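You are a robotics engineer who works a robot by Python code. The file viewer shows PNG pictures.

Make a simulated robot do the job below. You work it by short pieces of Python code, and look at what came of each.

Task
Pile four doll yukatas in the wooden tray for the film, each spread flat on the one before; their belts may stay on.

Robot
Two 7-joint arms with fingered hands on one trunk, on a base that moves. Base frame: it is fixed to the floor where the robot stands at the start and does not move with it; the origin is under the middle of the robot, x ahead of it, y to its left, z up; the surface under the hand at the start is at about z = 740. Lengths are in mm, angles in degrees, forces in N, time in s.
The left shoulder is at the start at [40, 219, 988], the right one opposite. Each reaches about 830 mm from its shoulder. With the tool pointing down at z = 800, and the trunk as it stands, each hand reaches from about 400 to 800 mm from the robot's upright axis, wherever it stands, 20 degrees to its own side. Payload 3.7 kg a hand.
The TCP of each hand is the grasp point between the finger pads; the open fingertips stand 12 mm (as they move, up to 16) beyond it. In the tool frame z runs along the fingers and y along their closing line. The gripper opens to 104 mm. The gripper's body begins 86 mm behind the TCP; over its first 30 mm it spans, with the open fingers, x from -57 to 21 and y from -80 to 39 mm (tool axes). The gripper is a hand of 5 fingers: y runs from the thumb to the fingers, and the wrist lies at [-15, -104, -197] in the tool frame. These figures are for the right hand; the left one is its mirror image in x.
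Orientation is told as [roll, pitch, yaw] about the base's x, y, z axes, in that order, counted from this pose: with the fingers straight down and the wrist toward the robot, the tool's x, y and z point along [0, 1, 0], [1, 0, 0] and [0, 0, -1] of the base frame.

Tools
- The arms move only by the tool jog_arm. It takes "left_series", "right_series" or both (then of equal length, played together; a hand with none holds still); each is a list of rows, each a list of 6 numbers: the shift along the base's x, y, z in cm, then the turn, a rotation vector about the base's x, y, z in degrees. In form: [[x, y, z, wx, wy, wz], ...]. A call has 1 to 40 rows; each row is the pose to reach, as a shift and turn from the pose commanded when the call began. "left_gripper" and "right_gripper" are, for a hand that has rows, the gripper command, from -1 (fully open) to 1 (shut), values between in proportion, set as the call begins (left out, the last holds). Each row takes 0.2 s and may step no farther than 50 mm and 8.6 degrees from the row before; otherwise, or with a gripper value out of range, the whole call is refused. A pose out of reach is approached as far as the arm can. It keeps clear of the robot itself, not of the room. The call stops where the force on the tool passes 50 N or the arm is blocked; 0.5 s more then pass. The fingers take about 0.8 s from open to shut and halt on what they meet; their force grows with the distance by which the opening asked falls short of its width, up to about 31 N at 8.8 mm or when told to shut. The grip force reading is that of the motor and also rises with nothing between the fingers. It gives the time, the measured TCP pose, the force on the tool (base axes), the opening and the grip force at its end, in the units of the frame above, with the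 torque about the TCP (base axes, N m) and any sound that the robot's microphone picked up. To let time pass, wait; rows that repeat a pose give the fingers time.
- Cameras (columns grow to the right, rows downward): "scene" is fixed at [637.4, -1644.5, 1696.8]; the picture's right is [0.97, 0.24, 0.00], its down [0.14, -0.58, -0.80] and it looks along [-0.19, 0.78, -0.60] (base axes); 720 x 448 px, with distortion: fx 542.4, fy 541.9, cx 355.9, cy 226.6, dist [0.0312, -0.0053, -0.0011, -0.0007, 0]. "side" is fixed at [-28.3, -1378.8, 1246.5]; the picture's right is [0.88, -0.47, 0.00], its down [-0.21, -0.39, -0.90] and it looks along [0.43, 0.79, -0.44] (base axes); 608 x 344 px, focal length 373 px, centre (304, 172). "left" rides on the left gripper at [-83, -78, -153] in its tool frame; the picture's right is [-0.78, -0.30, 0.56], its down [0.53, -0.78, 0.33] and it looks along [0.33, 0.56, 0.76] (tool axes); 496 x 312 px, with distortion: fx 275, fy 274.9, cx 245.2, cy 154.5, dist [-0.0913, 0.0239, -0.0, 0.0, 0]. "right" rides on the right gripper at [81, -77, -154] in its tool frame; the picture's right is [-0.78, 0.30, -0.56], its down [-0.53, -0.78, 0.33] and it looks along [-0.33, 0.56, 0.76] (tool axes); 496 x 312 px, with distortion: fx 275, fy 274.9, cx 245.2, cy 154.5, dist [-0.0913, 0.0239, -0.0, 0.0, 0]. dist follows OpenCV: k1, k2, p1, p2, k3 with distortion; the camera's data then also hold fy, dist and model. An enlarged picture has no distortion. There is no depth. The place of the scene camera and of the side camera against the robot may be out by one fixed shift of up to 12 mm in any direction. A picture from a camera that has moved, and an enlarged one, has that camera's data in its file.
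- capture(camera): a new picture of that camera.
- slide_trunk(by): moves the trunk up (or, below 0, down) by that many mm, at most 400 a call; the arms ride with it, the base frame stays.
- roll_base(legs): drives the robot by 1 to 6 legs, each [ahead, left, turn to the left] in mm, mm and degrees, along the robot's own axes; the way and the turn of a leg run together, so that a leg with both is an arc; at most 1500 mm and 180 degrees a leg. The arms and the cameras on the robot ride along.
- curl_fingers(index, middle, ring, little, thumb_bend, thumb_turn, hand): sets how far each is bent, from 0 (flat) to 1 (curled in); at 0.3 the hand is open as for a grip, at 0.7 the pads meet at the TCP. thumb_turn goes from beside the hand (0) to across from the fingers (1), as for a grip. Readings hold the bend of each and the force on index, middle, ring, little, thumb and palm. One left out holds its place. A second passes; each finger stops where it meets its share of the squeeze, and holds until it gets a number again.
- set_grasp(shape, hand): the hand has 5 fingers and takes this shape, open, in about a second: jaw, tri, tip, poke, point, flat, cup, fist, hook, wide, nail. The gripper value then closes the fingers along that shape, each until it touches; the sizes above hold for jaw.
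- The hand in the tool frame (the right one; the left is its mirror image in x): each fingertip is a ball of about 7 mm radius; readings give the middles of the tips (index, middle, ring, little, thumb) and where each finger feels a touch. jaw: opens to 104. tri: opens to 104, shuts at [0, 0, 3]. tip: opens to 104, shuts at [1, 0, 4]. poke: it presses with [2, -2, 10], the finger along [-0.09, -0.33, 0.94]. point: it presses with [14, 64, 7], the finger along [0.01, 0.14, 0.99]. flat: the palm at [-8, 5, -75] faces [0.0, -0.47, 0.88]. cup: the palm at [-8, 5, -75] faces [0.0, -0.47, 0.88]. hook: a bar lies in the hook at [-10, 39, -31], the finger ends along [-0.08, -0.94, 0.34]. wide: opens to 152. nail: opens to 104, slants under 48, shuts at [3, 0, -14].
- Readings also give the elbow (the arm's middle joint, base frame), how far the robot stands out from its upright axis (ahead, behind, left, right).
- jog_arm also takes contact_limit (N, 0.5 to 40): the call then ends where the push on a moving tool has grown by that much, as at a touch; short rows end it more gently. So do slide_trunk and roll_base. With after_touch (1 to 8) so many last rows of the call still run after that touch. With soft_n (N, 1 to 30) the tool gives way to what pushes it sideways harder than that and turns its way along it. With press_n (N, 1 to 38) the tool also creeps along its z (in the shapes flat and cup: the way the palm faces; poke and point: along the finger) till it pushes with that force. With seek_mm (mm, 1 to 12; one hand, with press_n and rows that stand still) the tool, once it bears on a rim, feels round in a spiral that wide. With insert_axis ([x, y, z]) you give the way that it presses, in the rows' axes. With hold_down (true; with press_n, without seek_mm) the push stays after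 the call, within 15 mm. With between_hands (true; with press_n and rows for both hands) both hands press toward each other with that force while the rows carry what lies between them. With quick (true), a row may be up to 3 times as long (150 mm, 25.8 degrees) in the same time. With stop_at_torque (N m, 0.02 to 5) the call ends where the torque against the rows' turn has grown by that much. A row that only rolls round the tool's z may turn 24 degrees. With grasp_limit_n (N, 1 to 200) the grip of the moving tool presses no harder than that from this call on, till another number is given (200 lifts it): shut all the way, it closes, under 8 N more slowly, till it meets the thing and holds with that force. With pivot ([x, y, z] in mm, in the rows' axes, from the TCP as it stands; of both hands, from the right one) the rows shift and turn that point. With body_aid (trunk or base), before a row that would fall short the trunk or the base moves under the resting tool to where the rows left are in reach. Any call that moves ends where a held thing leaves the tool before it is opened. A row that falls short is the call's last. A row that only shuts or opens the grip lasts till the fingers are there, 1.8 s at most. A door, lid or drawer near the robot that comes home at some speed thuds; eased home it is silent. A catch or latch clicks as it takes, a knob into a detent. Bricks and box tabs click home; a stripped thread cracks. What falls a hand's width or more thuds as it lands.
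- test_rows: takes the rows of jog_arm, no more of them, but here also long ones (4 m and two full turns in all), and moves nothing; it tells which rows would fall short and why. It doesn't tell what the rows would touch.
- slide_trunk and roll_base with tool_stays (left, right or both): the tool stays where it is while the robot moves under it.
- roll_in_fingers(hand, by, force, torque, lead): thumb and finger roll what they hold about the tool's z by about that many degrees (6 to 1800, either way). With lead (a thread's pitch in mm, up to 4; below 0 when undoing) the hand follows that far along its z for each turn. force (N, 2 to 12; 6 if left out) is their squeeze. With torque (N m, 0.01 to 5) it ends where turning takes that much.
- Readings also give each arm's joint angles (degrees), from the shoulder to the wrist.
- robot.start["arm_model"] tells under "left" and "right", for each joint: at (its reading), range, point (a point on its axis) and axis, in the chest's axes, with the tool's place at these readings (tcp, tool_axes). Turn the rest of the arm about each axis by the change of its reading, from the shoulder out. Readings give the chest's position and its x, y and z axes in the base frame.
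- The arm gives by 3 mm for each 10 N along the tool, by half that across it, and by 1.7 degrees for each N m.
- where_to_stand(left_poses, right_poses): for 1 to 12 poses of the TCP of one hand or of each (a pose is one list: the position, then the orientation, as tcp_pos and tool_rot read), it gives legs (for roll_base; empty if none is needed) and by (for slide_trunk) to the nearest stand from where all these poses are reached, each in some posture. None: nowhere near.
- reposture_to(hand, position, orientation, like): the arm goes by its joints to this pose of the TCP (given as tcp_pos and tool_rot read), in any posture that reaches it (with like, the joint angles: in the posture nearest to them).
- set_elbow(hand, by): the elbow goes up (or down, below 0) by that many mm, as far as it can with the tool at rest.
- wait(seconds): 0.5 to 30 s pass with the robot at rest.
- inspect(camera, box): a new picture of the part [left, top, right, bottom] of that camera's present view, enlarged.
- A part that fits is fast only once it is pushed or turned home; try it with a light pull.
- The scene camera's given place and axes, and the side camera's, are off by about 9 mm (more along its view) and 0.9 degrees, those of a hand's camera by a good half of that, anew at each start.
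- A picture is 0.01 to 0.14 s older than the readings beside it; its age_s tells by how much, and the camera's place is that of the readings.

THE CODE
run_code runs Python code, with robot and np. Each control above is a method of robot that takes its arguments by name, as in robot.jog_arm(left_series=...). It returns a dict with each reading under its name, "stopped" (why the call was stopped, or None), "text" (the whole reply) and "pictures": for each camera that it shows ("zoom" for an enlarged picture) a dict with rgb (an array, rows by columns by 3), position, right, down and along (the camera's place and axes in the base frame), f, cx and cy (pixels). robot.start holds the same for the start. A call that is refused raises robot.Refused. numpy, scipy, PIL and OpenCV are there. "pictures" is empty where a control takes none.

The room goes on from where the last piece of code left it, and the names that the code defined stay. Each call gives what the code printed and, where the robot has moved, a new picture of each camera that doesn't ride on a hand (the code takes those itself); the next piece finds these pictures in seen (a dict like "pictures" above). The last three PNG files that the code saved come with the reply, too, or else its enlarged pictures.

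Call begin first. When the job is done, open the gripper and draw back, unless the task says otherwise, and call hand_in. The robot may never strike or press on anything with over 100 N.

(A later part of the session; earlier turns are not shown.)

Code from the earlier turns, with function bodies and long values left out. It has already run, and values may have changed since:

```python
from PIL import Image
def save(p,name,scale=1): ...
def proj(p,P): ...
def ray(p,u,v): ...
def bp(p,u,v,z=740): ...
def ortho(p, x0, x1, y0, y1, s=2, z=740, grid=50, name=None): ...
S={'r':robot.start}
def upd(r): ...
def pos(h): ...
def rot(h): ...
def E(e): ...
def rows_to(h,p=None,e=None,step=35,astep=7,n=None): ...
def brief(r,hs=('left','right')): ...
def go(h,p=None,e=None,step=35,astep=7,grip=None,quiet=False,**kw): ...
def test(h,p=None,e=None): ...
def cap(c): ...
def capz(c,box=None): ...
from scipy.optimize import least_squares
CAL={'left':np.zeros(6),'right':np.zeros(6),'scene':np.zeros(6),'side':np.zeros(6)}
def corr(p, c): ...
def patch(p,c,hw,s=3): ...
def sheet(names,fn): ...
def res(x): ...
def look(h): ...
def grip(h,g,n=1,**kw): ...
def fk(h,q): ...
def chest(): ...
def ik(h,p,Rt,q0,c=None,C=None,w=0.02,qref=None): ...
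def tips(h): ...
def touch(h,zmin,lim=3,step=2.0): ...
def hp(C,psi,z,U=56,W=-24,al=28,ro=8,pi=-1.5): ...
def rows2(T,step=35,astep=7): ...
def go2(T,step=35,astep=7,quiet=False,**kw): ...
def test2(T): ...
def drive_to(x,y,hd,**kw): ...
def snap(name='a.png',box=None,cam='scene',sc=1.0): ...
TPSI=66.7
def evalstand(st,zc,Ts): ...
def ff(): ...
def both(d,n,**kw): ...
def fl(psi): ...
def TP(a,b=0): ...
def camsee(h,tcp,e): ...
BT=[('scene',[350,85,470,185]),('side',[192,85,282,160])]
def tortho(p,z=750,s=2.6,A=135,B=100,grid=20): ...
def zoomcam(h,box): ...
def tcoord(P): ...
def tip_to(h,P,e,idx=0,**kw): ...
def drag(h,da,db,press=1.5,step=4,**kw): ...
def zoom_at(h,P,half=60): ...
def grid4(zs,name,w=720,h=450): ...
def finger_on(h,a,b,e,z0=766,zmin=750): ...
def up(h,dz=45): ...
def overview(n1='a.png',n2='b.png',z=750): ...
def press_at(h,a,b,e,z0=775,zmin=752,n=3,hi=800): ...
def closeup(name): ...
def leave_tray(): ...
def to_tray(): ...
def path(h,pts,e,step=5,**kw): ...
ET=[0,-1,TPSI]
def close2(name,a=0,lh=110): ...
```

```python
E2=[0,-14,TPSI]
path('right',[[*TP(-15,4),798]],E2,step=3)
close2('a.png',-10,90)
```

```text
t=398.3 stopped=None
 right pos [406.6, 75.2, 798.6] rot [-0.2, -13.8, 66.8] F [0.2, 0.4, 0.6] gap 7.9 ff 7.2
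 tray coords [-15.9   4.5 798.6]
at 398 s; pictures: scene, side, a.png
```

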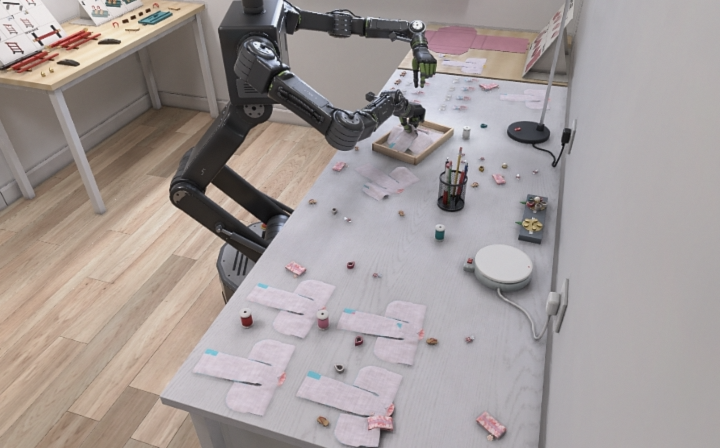

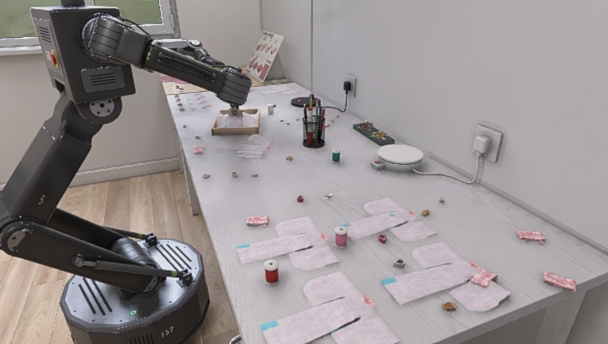

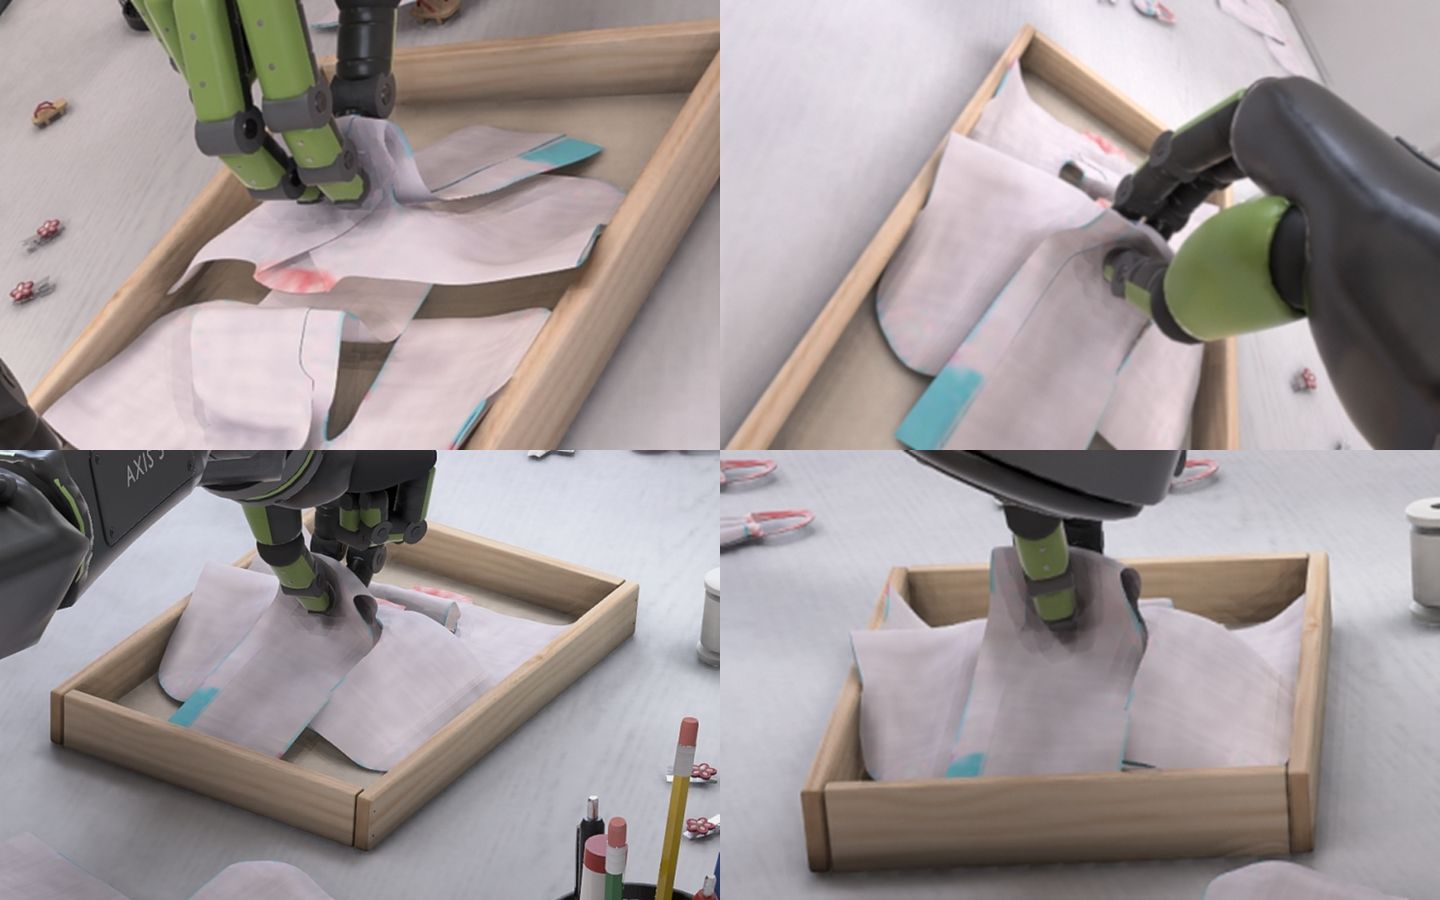

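```python
E2=[-8,-14,TPSI]
path('right',[[*TP(-12,2),802],[*TP(20,1),802]],E2,step=3)
close2('a.png',20,95)
```

```text
t=401.5 stopped=None
 right pos [424.7, 108.4, 801.7] rot [-7.8, -14.1, 67.0] F [-0.1, -0.6, -0.4] gap 7.9 ff 8.0
 tray coords [ 21.8   1.  801.7]
at 401 s; pictures: scene, side, a.png
```

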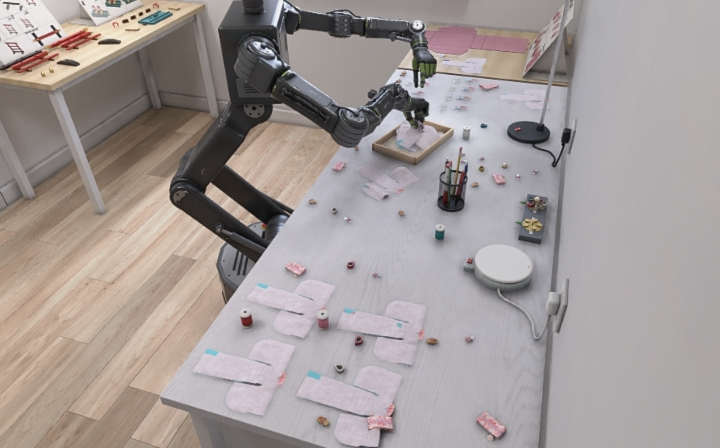

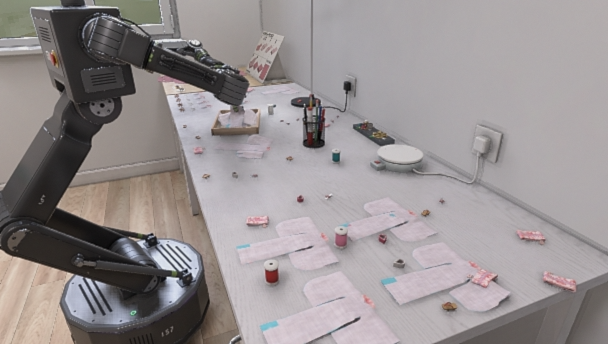

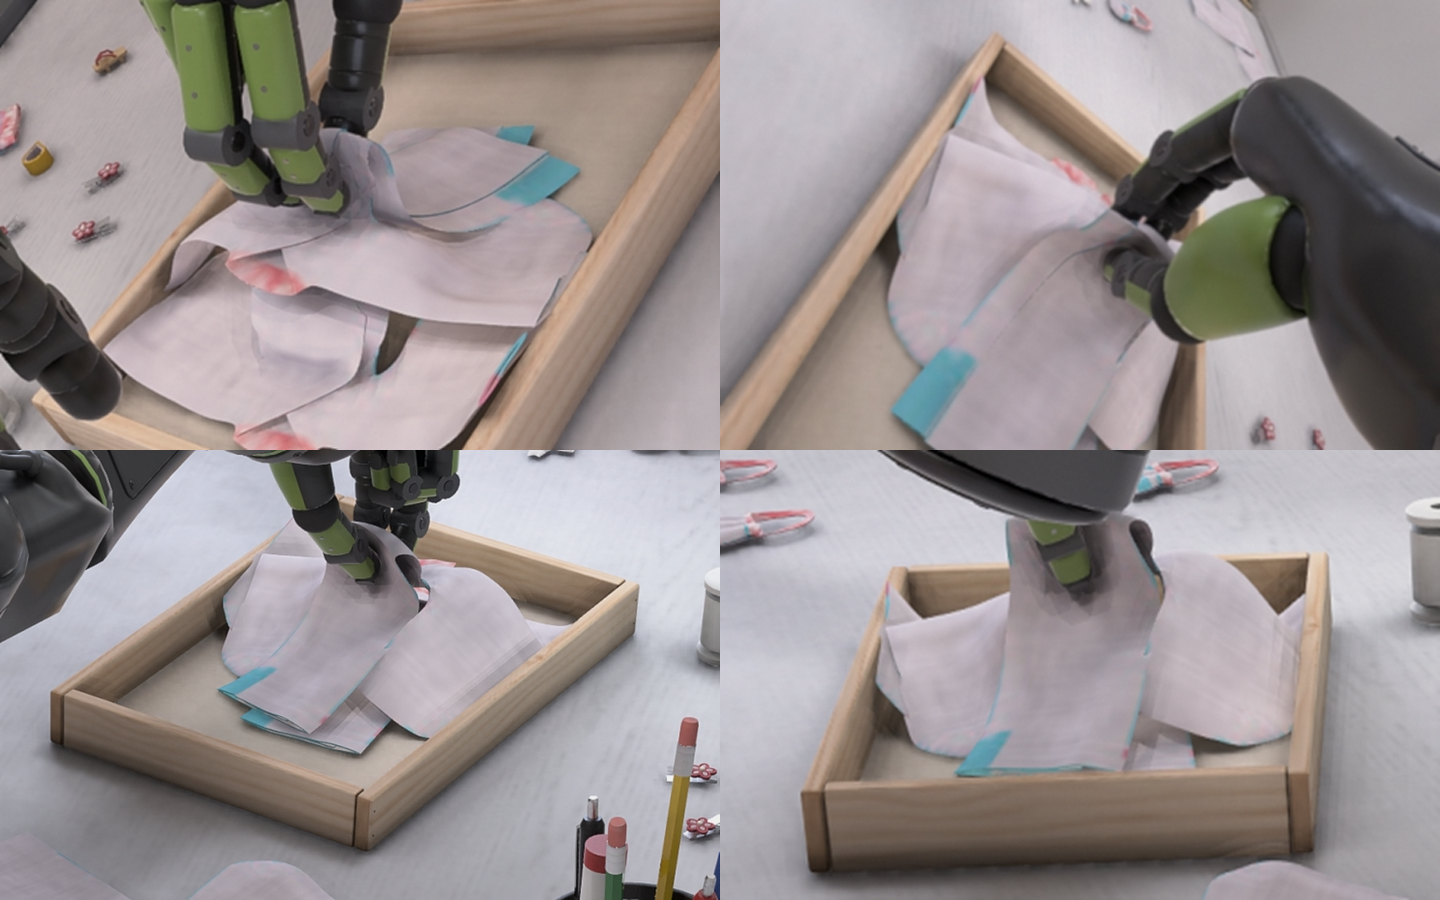

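```python
E2=[-8,-18,TPSI]
path('right',[[*TP(20,4),818]],E2,step=3)
close2('a.png',20,95)
```

```text
t=403.1 stopped=None
 right pos [421.2, 108.4, 818.7] rot [-8.1, -17.7, 66.5] F [-0.5, 0.3, 0.4] gap 7.9 ff 7.9
 tray coords [ 20.4   4.2 818.7]
at 403 s; pictures: scene, side, a.png
```

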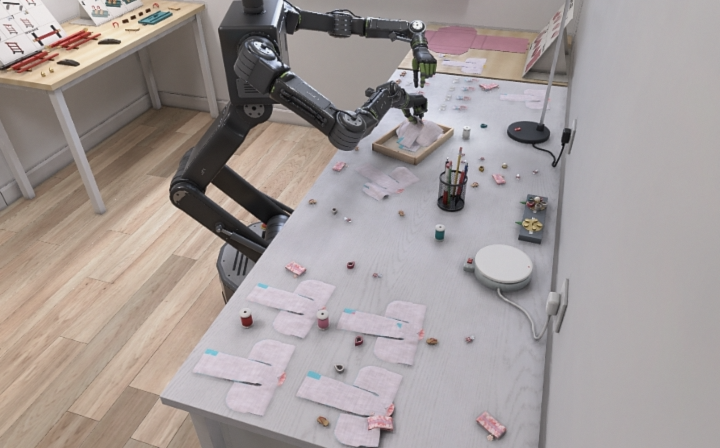

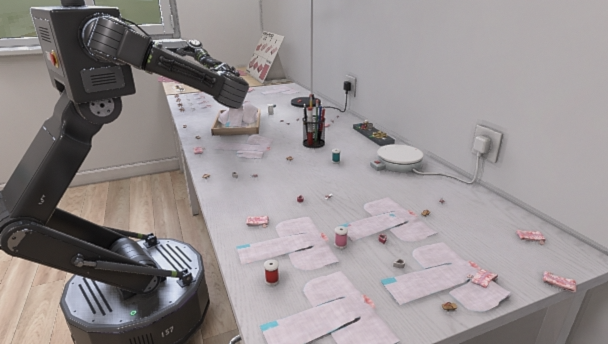

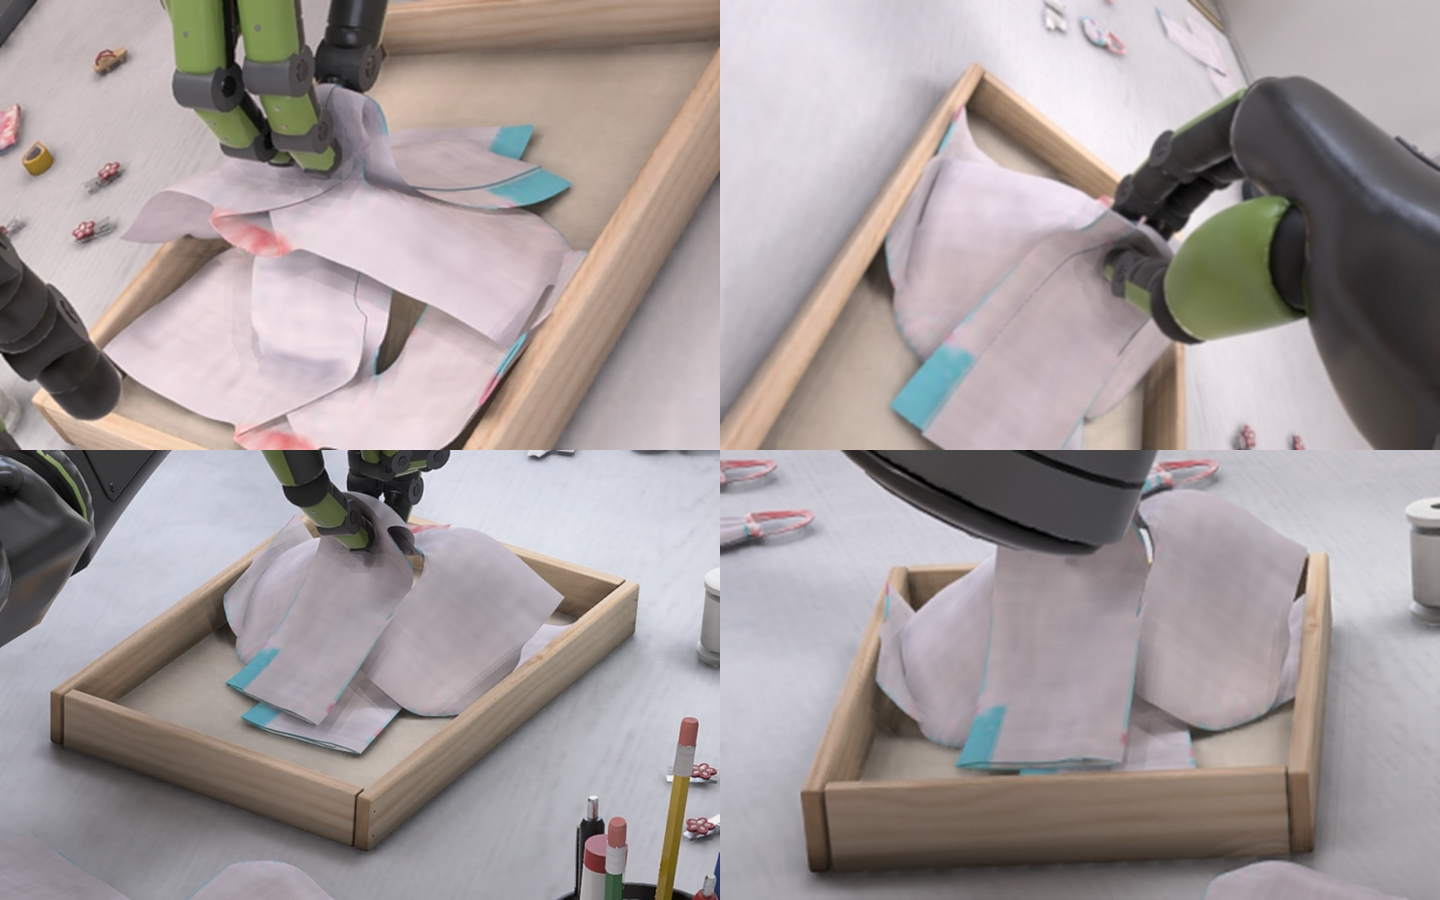

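```python
E2=[3,-28,TPSI]
print(test('right',[*TP(30,3),818],E2).split('\n')[0])
go('right',[*TP(30,3),816],E2,step=3,astep=2)
print(S['r']['right_elbow'],S['r']['right_joint angles'])
close2('a.png',30,95)
```

```text
every row is in reach
t=405.1 stopped=None
 right pos [427.2, 114.4, 814.4] rot [3.0, -28.2, 66.6] F [0.4, -0.9, -1.1] gap 7.9 ff 7.9
[275.2, -338.1, 988.1] [58.6, 30.7, -81.0, 90.0, 49.0, -17.8, 18.3]
at 405 s; pictures: scene, side, a.png
```

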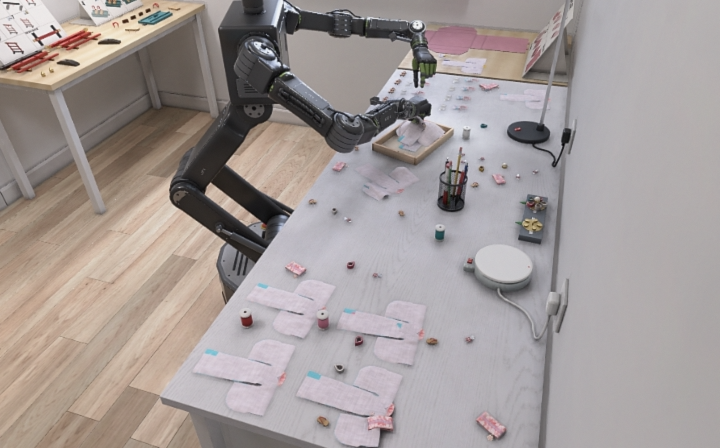

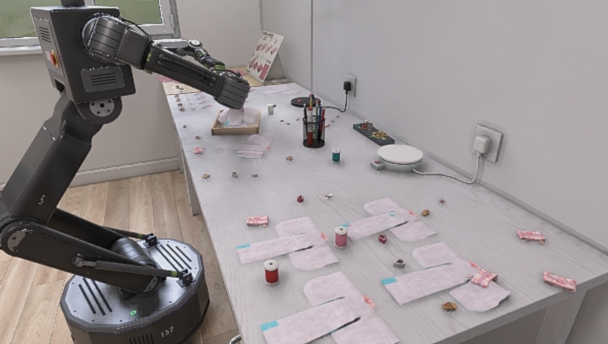

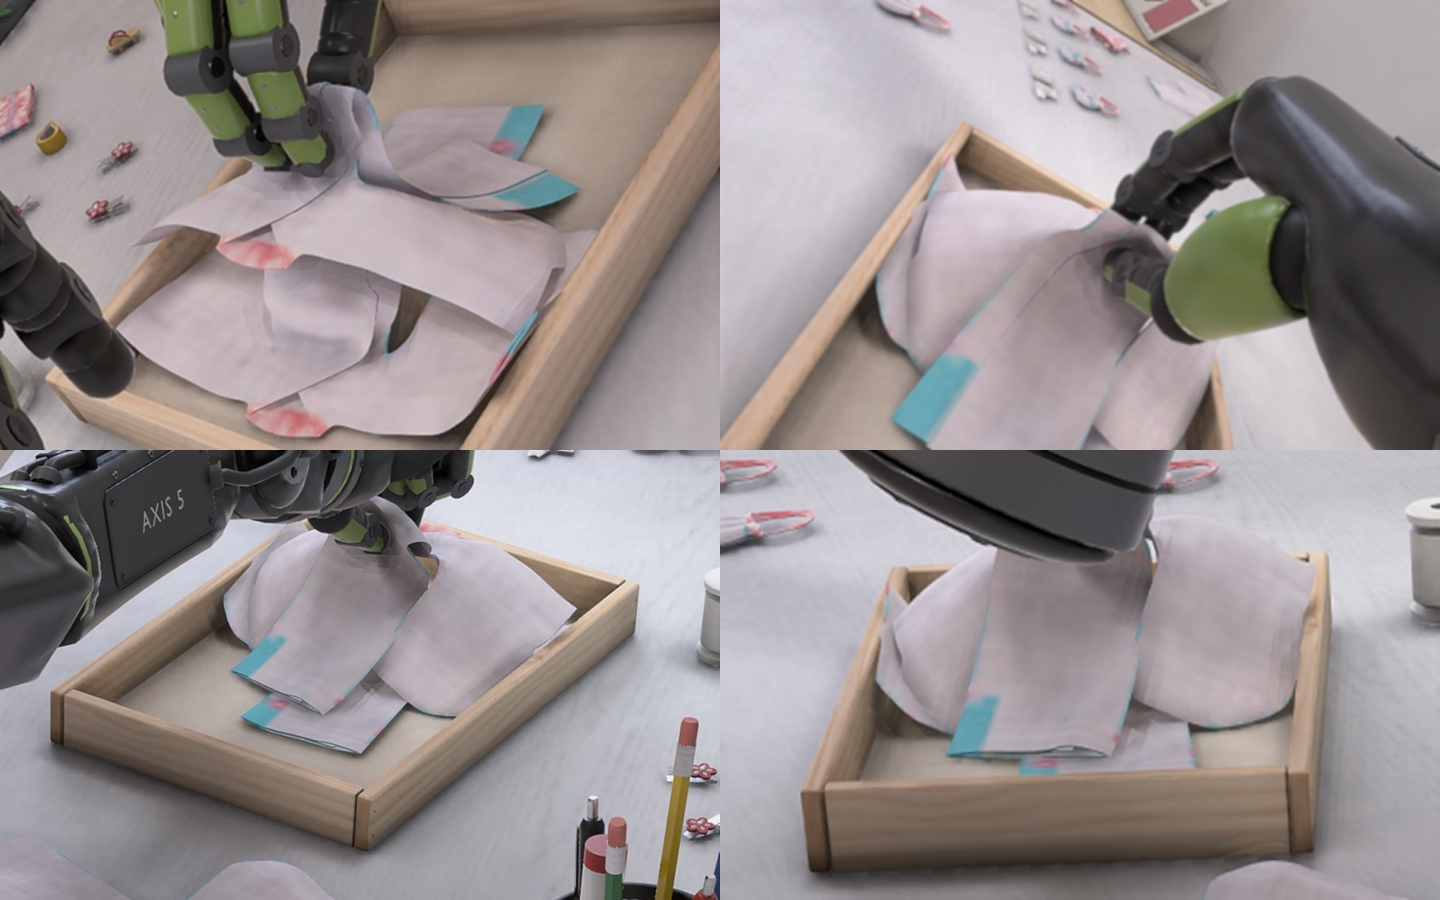

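```python
E2=[22,-18,TPSI]
go('right',[*TP(35,-5),832],E2,step=3,astep=3)
EL=[0,-45,-38]
print(test('left',[*TP(55,170),850],EL))
go('left',[*TP(120,200),880],[-5,-35,-50],step=25,astep=6)
r=upd(robot.curl_fingers(hand='left',index=0.95,middle=0.95,ring=0.95,little=0.95,thumb_bend=0.55,thumb_turn=1.0)); print(r['left_fingertips'],r['left_bend'])
go('left',[*TP(55,170),840],EL,step=20,astep=6)
print(tcoord(tips('left')),S['r']['left_elbow'])
snap('a.png',BT);
```

```text
t=407.2 stopped=None
 right pos [434.2, 118.6, 833.0] rot [22.0, -18.0, 66.8] F [0.2, -0.2, 0.3] gap 7.9 ff 7.8
every row is in reach
left fingertips at the last pose, as now bent (base frame): [[299.0, 189.0, 867.0], [259.0, 232.0, 881.0], [261.0, 250.0, 885.0], [264.0, 262.0, 888.0], [266.0, 214.0, 827.0]]
t=409.6 stopped=None
 left pos [279.3, 274.7, 878.7] rot [-5.5, -34.7, -49.8] F [0.4, -0.4, -0.3] gap 42.3 ff 0.0
[[-3.6, -15.2, -16.9], [10.1, -11.6, -48.6], [23.3, -13.9, -53.4], [33.7, -13.0, -59.3], [0.3, -27.4, 3.3]] [0.81, 0.95, 0.95, 0.95, 0.55, 1.0]
t=412.2 stopped=None
 left pos [282.2, 204.5, 841.0] rot [0.4, -45.2, -38.2] F [0.2, -0.2, 0.7] gap 27.7 ff 0.0
[[ 59.5 209.2 856.4]
 [ 74.1 208.6 867.1]
 [ 88.1 210.2 868.9]
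 [ 99.1 211.  873.7]
 [ 58.4 186.2 819.2]] [-154.3, 428.5, 971.5]
at 412 s; pictures: scene, side, a.png
```

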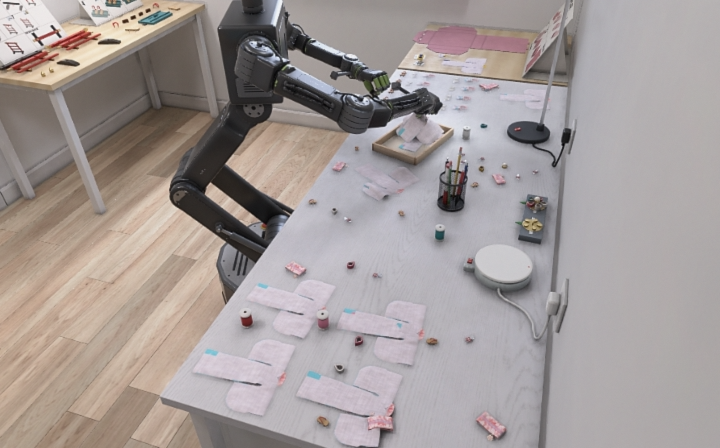

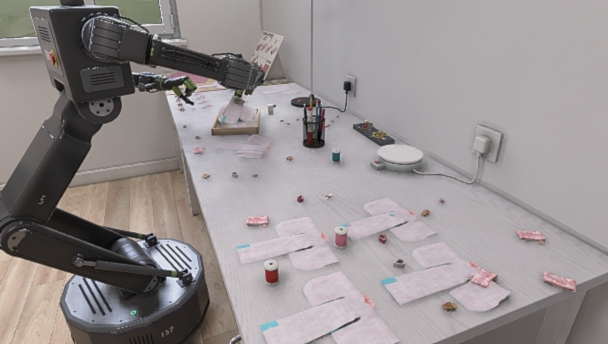

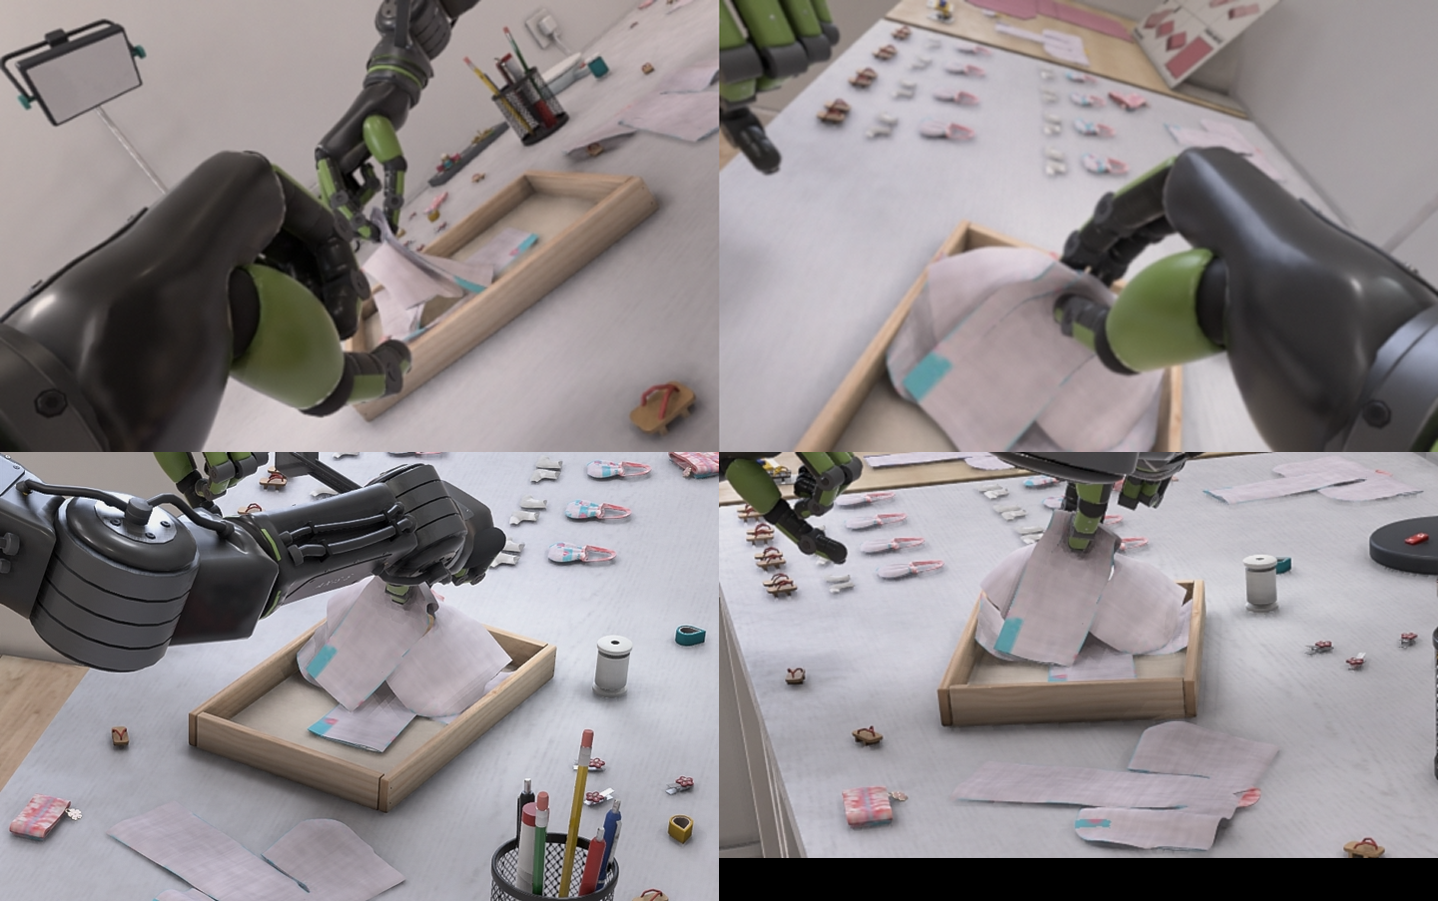

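```python
TK={'T1':[450,-68,768],'T2':[283.5,2,768],'T3':[384,236,768],'T4':[546,168,768]}
zs=robot.inspect(camera='scene',box=BT[0][1])['pictures']['zoom']; zd=robot.inspect(camera='side',box=BT[1][1])['pictures']['zoom']
def sc719(z,uv): return np.array(uv,float)*z['rgb'].shape[1]/719
for nm,z,px in [('scene',zs,[(385,329),(189,261),(370,139),(556,196)]),('side',zd,[(477,227),(219,238),(265,136),(486,129)])]:
    f_=lambda c:np.r_[(proj(corr(z,c),np.array(list(TK.values()),float))-sc719(z,px)).ravel(),c[:3]/10*2,c[3:]/0.9*2]
    s=least_squares(f_,np.zeros(6)); CAL[nm]=s.x; print(nm,np.round(s.x,2),np.round(f_(s.x)[:8],1))
def tri3(obs):
    A=np.zeros((3,3)); b=np.zeros(3)
    for p,uv in obs:
        d=ray(p,*uv); M=np.eye(3)-np.outer(d,d); A+=M; b+=M@np.asarray(p['position'])
    X=np.linalg.solve(A,b); return tcoord(X),[round(float(np.linalg.norm(proj(p,X)-np.array(uv))),1) for p,uv in obs]
def close2(name,a=0,lh=110,b=0,z=770):
    global ZZ
    z1=zoom_at('left',[*TP(a,b),z],lh); z2=robot.inspect(camera='right',box=[40,60,400,312])['pictures']['zoom']
    z3=robot.inspect(camera='scene',box=[365,110,465,172])['pictures']['zoom']; z4=robot.inspect(camera='side',box=[204,100,270,138])['pictures']['zoom']
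    ZZ=[corr(z1,CAL['left']),corr(z2,CAL['right']),corr(z3,CAL['scene']),corr(z4,CAL['side'])]
    grid4([z1,z2,z3,z4],name)
def mos(*uvs):
    o=[]
    for u,v in uvs:
        i=int(u>=720)+2*int(v>=450); p=ZZ[i]; H,W=p['rgb'].shape[:2]
        o.append((p,((u%720)*W/720,(v%450)*H/450)))
    return tri3(o)
close2('a.png',30,75,50,785)
```

```text
scene [13.1  -2.51  6.82 -0.71 -0.6   0.22] [ 3.3  0.3  0.8 -2.1 -1.5  0.6 -2.5  1.3]
side [-0.48  2.44  8.71  0.33 -1.01  0.03] [ 0.   1.5  1.4 -0.4  1.7 -0.7 -3.3 -0.5]
at 412 s; pictures: a.png
```

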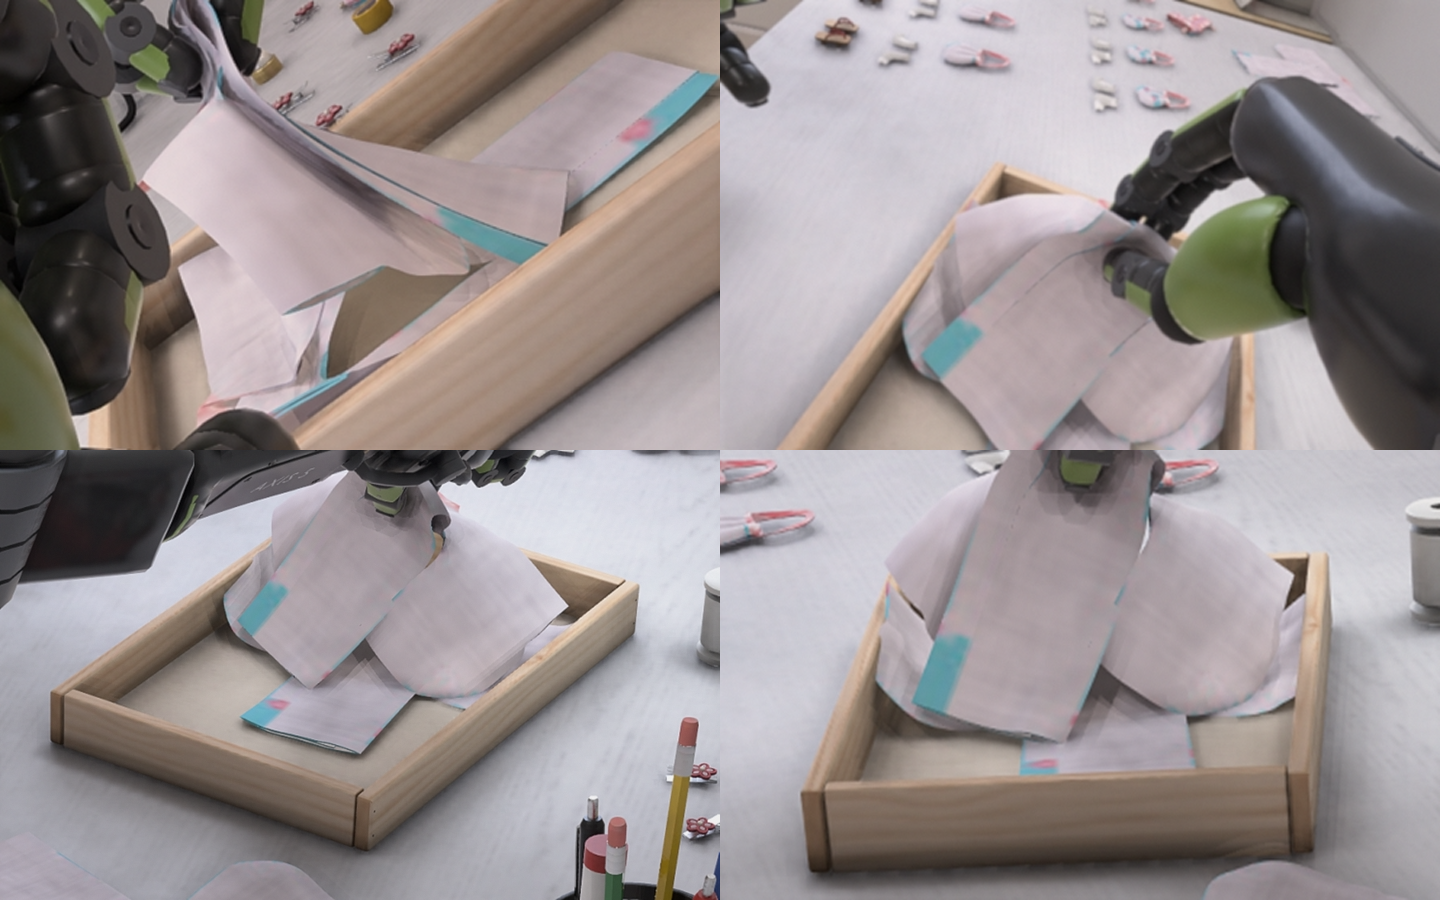

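```python
print('corner',mos((281,314),(886,565),(957,214)), mos((281,314),(886,565)))
print('cuff end',mos((385,267),(915,612)), mos((385,267),(955,250)))
print('right corner',mos((567,607),(1294,572)))
print('hem left',mos((238,630),(913,704),(922,353)))
print('lower hem left',mos((242,719),(718,75)))
```

```text
corner (array([ 55. ,  81.1, 789.6]), [2.3, 3.3, 1.8]) (array([ 54.3,  81.9, 789.7]), [2.9, 2.0])
cuff end (array([ 30.4,  68.7, 778.9]), [2.2, 1.5]) (array([ 34.3,  72.4, 783.9]), [14.2, 7.1])
right corner (array([ 72.1, -77.6, 776.6]), [0.7, 0.8])
hem left (array([  2.6,  68.2, 750.7]), [6.4, 5.1, 3.4])
lower hem left (array([-69.2,  18.7, 746.2]), [1.4, 1.9])
at 412 s; pictures: none, as the robot has not moved
```

```python
go('right',[*TP(35,-5),851],E2,step=4)
tip_to('left',[*TP(45,115),795],EL,idx=4,step=15)
close2('a.png',35,75,60,795)
tip_to('left',[*TP(36,56),787],EL,idx=4,step=6,contact_limit=3); print(tcoord(tips('left'))[4])
close2('b.png',35,90,60,795)
```

```text
t=413.7 stopped=None
 right pos [436.1, 118.2, 850.4] rot [21.9, -18.1, 66.7] F [-0.3, -0.3, -0.5] gap 7.9 ff 8.5
t=415.5 stopped=None
 left pos [342.6, 165.3, 816.7] rot [-0.1, -45.1, -38.0] F [0.5, -0.7, 0.4] gap 38.9 ff 0.0
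t=418.8 stopped=None
 left pos [392.8, 132.2, 810.1] rot [0.1, -45.1, -38.1] F [0.3, 0.7, -0.2] gap 38.9 ff 0.0
[ 35.7  56.1 788.4]
at 419 s; pictures: scene, side, a.png, b.png
```

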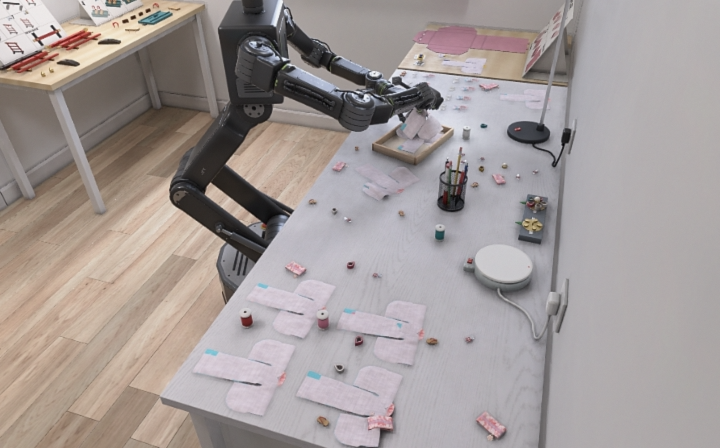

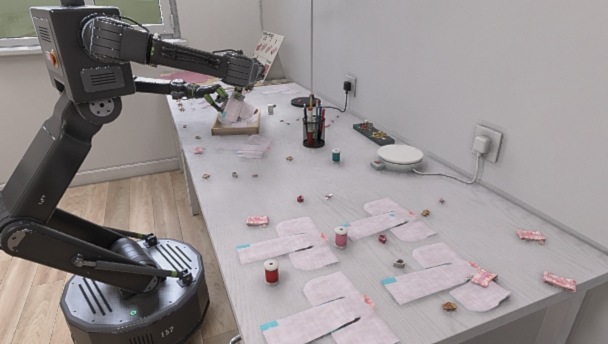

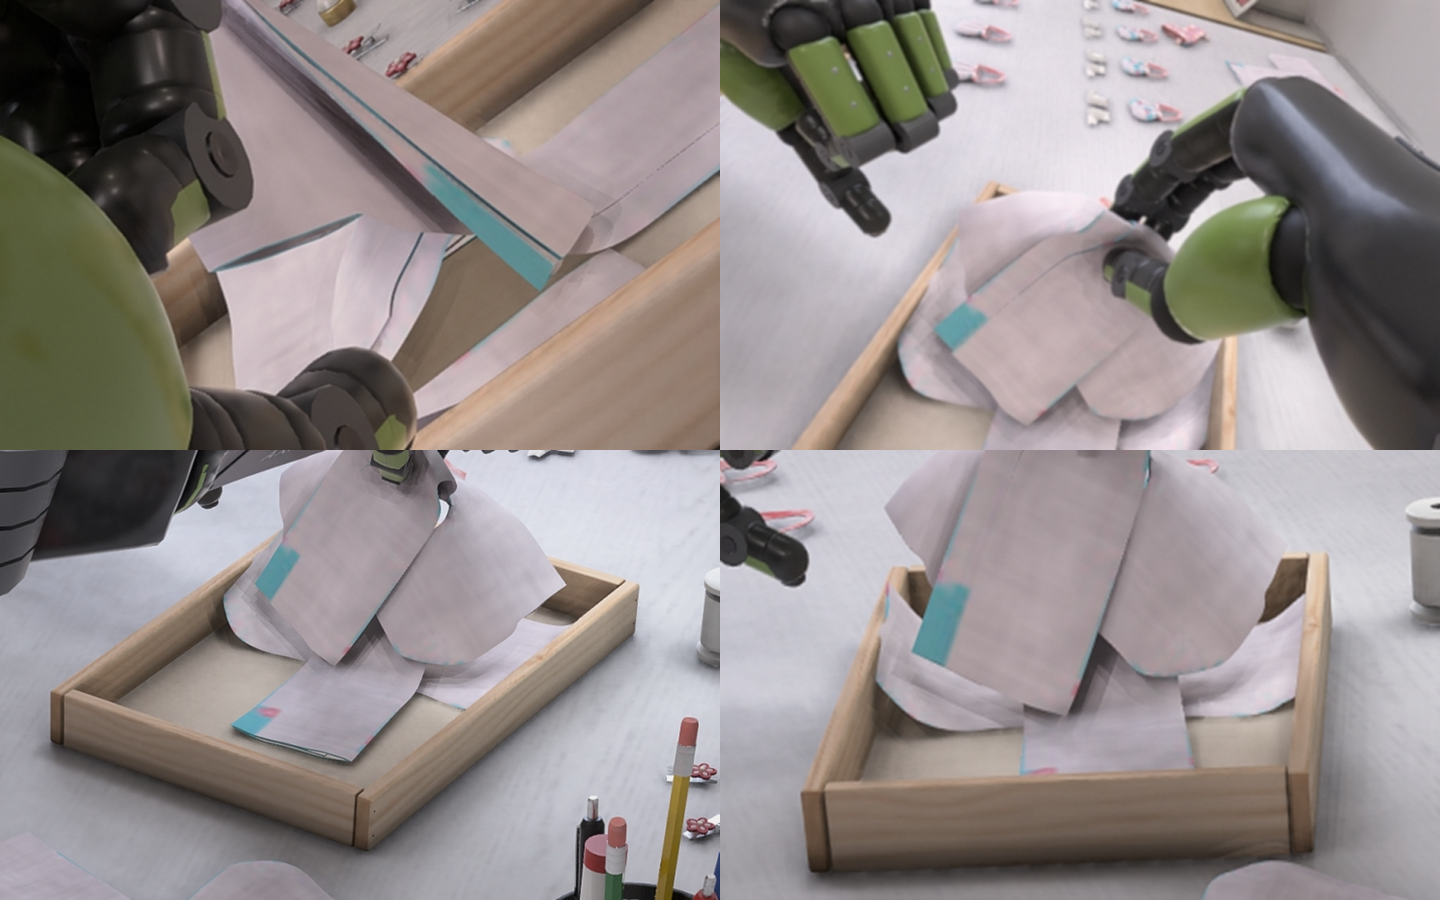

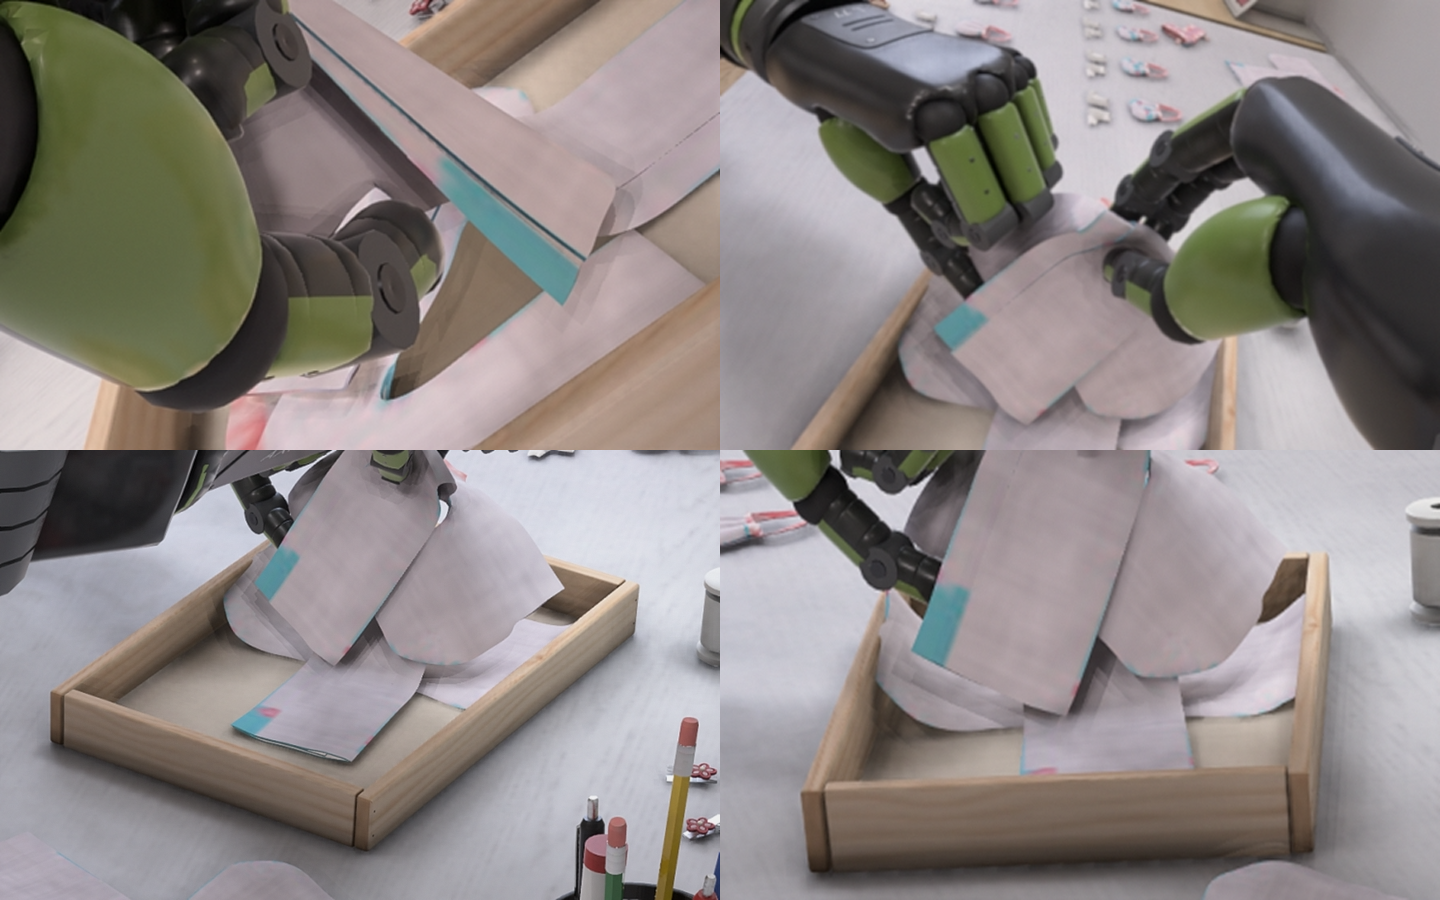

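```python
tip_to('left',[*TP(50,130),800],EL,idx=4,step=12,quiet=True)
go('right',[*TP(35,0),895],[0,-5,TPSI],step=8,astep=4,quiet=True)
go('right',[*TP(-215,-10),900],[0,-1,TPSI-15],step=20,quiet=True)
go('left',[*TP(60,130),880],[0,0,-23],step=20,quiet=True)
r=upd(robot.set_grasp(shape='poke',hand='left')); print(r['left_fingertips'])
go('left',[*TP(85,30),890],[0,8,-23],step=20)
a=look('left'); Image.fromarray(tortho(a,747)).save('b.png')
close2('a.png',0,150,0,750)
```

```text
[[-1.9, 7.0, 4.9], [9.2, -3.4, -44.9], [24.6, -7.7, -50.3], [38.9, -9.1, -56.2], [-10.4, 0.3, -39.1]]
t=432.5 stopped=None
 left pos [422.1, 178.8, 890.4] rot [-0.1, 8.3, -23.2] F [-0.5, -0.3, -1.2] gap 0.0 ff 0.0
at 433 s; pictures: scene, side, b.png, a.png
```

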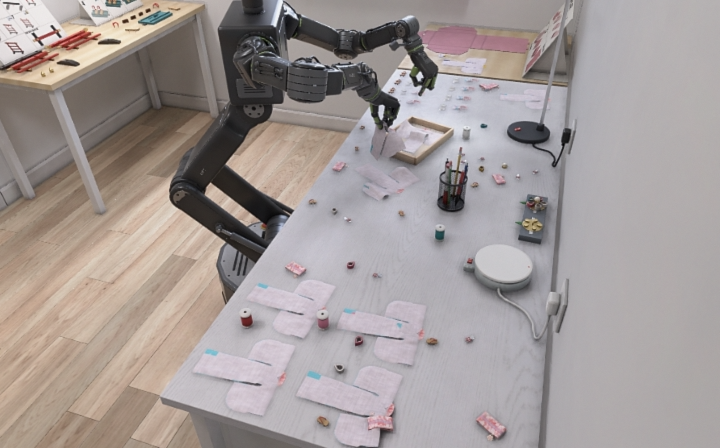

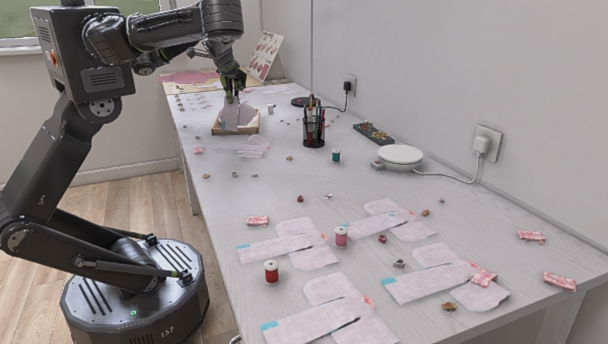

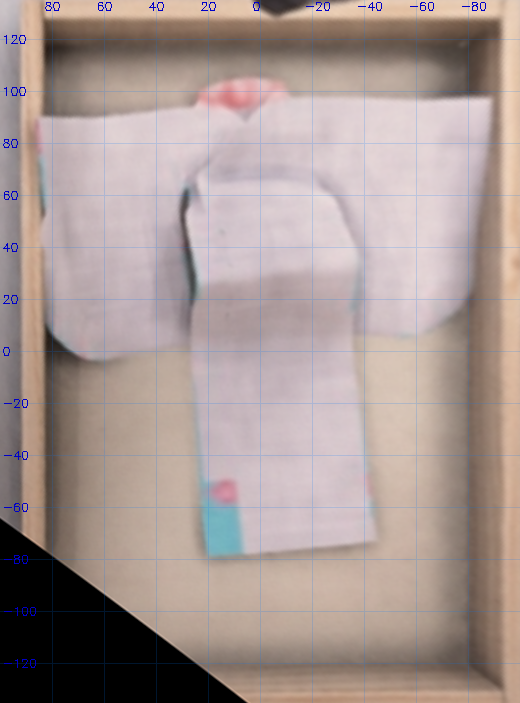

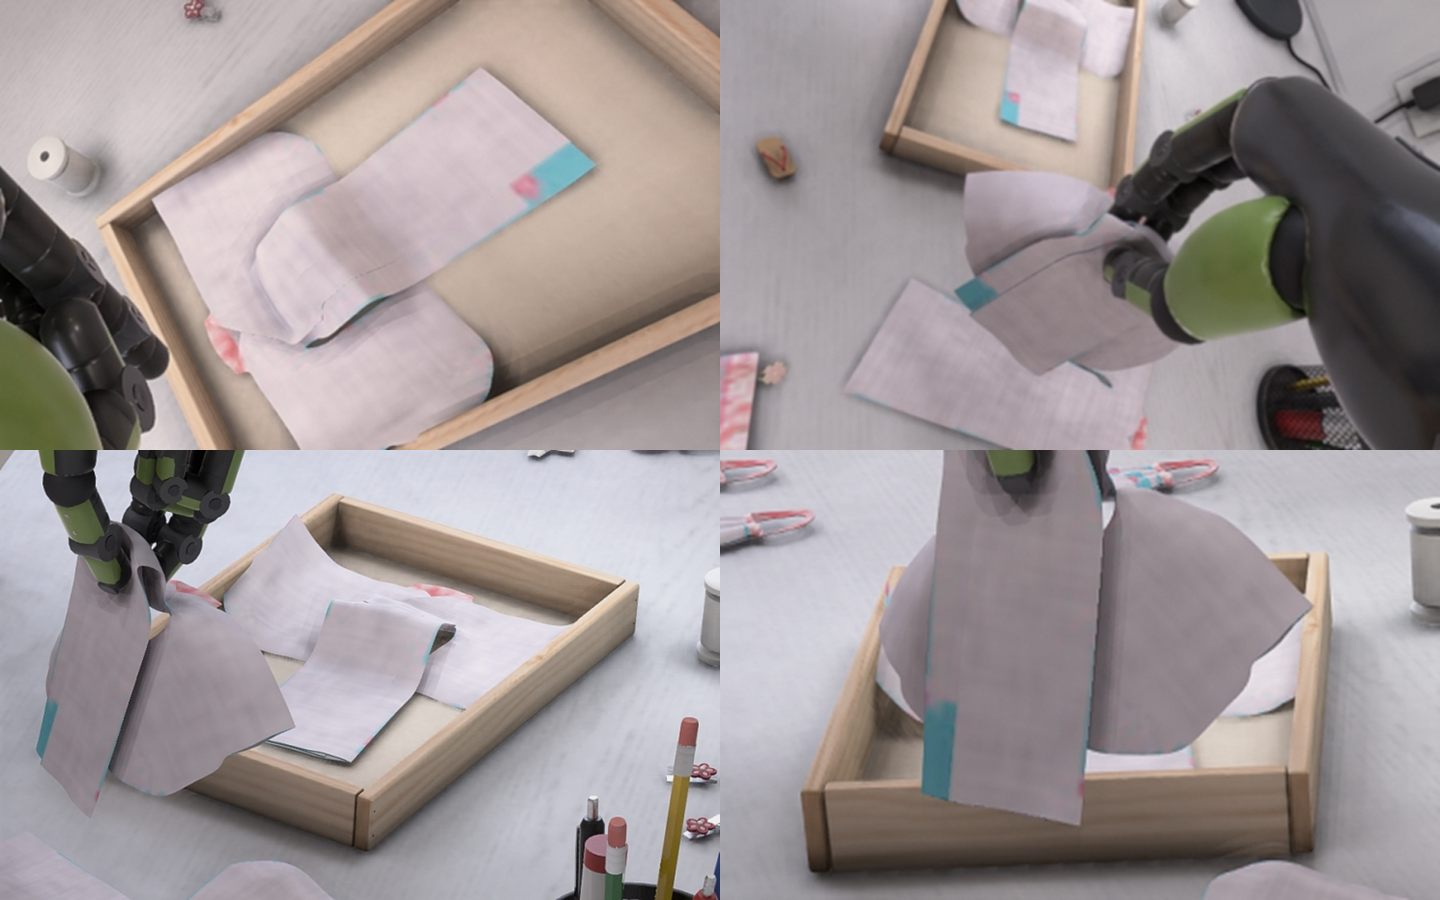

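```python
EPL=[0,0,-23]
finger_on('left',-45,-8,EPL)
drag('left',-18,5,press=2)
press_at('left',24,-3,EPL,z0=772,zmin=750.5,hi=790,n=3)
drag('left',-3,0,press=3)
press_at('left',57,0,EPL,z0=770,zmin=750.5,hi=785,n=3)
up('left',35)
LV2=([*TP(85,30),890],[0,8,-23])
go('left',*LV2,step=25,quiet=True)
a=look('left'); Image.fromarray(tortho(a,747)).save('b.png')
close2('a.png',0,150,0,750)
```

```text
t=439.2 stopped=stopped in row 13 (left hand): the force on the tool changed by as much as was asked; the commanded pose now lies on the row's line, as far along as the tool got
 left pos [406.3, 46.2, 757.2] rot [-0.4, -0.2, -22.8] F [-0.1, -0.4, 0.6] gap 0.0 ff 0.1
[0.1, 0.1, 0.1, 0.0, 0.0, 0.1] [[404.4, 44.4, 754.2], [401.1, 41.7, 798.2]]
on [-45.1  -5.6 754.2]
t=441.1 stopped=None
 left pos [395.2, 33.4, 756.7] rot [-0.4, -0.3, -22.8] F [0.3, 1.9, 4.1] gap 0.0 ff 0.0
[[-61.2, -0.5, 753.7], [-65.0, 1.5, 797.7]]
t=448.0 stopped=stopped in row 12 (left hand): the force on the tool changed by as much as was asked; the commanded pose now lies on the row's line, as far along as the tool got
 left pos [429.8, 111.2, 756.7] rot [0.0, -0.2, -22.9] F [-0.6, 1.0, 1.6] gap 0.0 ff 0.1
[0.0, 0.0, 0.1, 0.0, 0.0, 0.0] [[429.1, 108.5, 753.0], [424.5, 106.4, 797.7]]
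pressed [ 23.6  -3.  753. ]
t=448.9 stopped=None
 left pos [427.7, 108.8, 756.3] rot [0.0, -0.5, -22.9] F [0.3, 1.3, 4.1] gap 0.0 ff 0.1
[[21.2, -2.5, 753.4], [16.8, 1.6, 797.3]]
t=455.3 stopped=None
 left pos [441.9, 142.3, 756.3] rot [-0.1, 0.1, -22.9] F [0.7, 0.7, 3.8] gap 0.0 ff 0.1
[0.0, 0.0, 0.0, 0.0, 0.1, 0.0] [[441.7, 140.2, 753.2], [436.8, 137.5, 797.3]]
pressed [ 57.7  -2.  753.2]
at 458 s; pictures: scene, side, b.png, a.png
```

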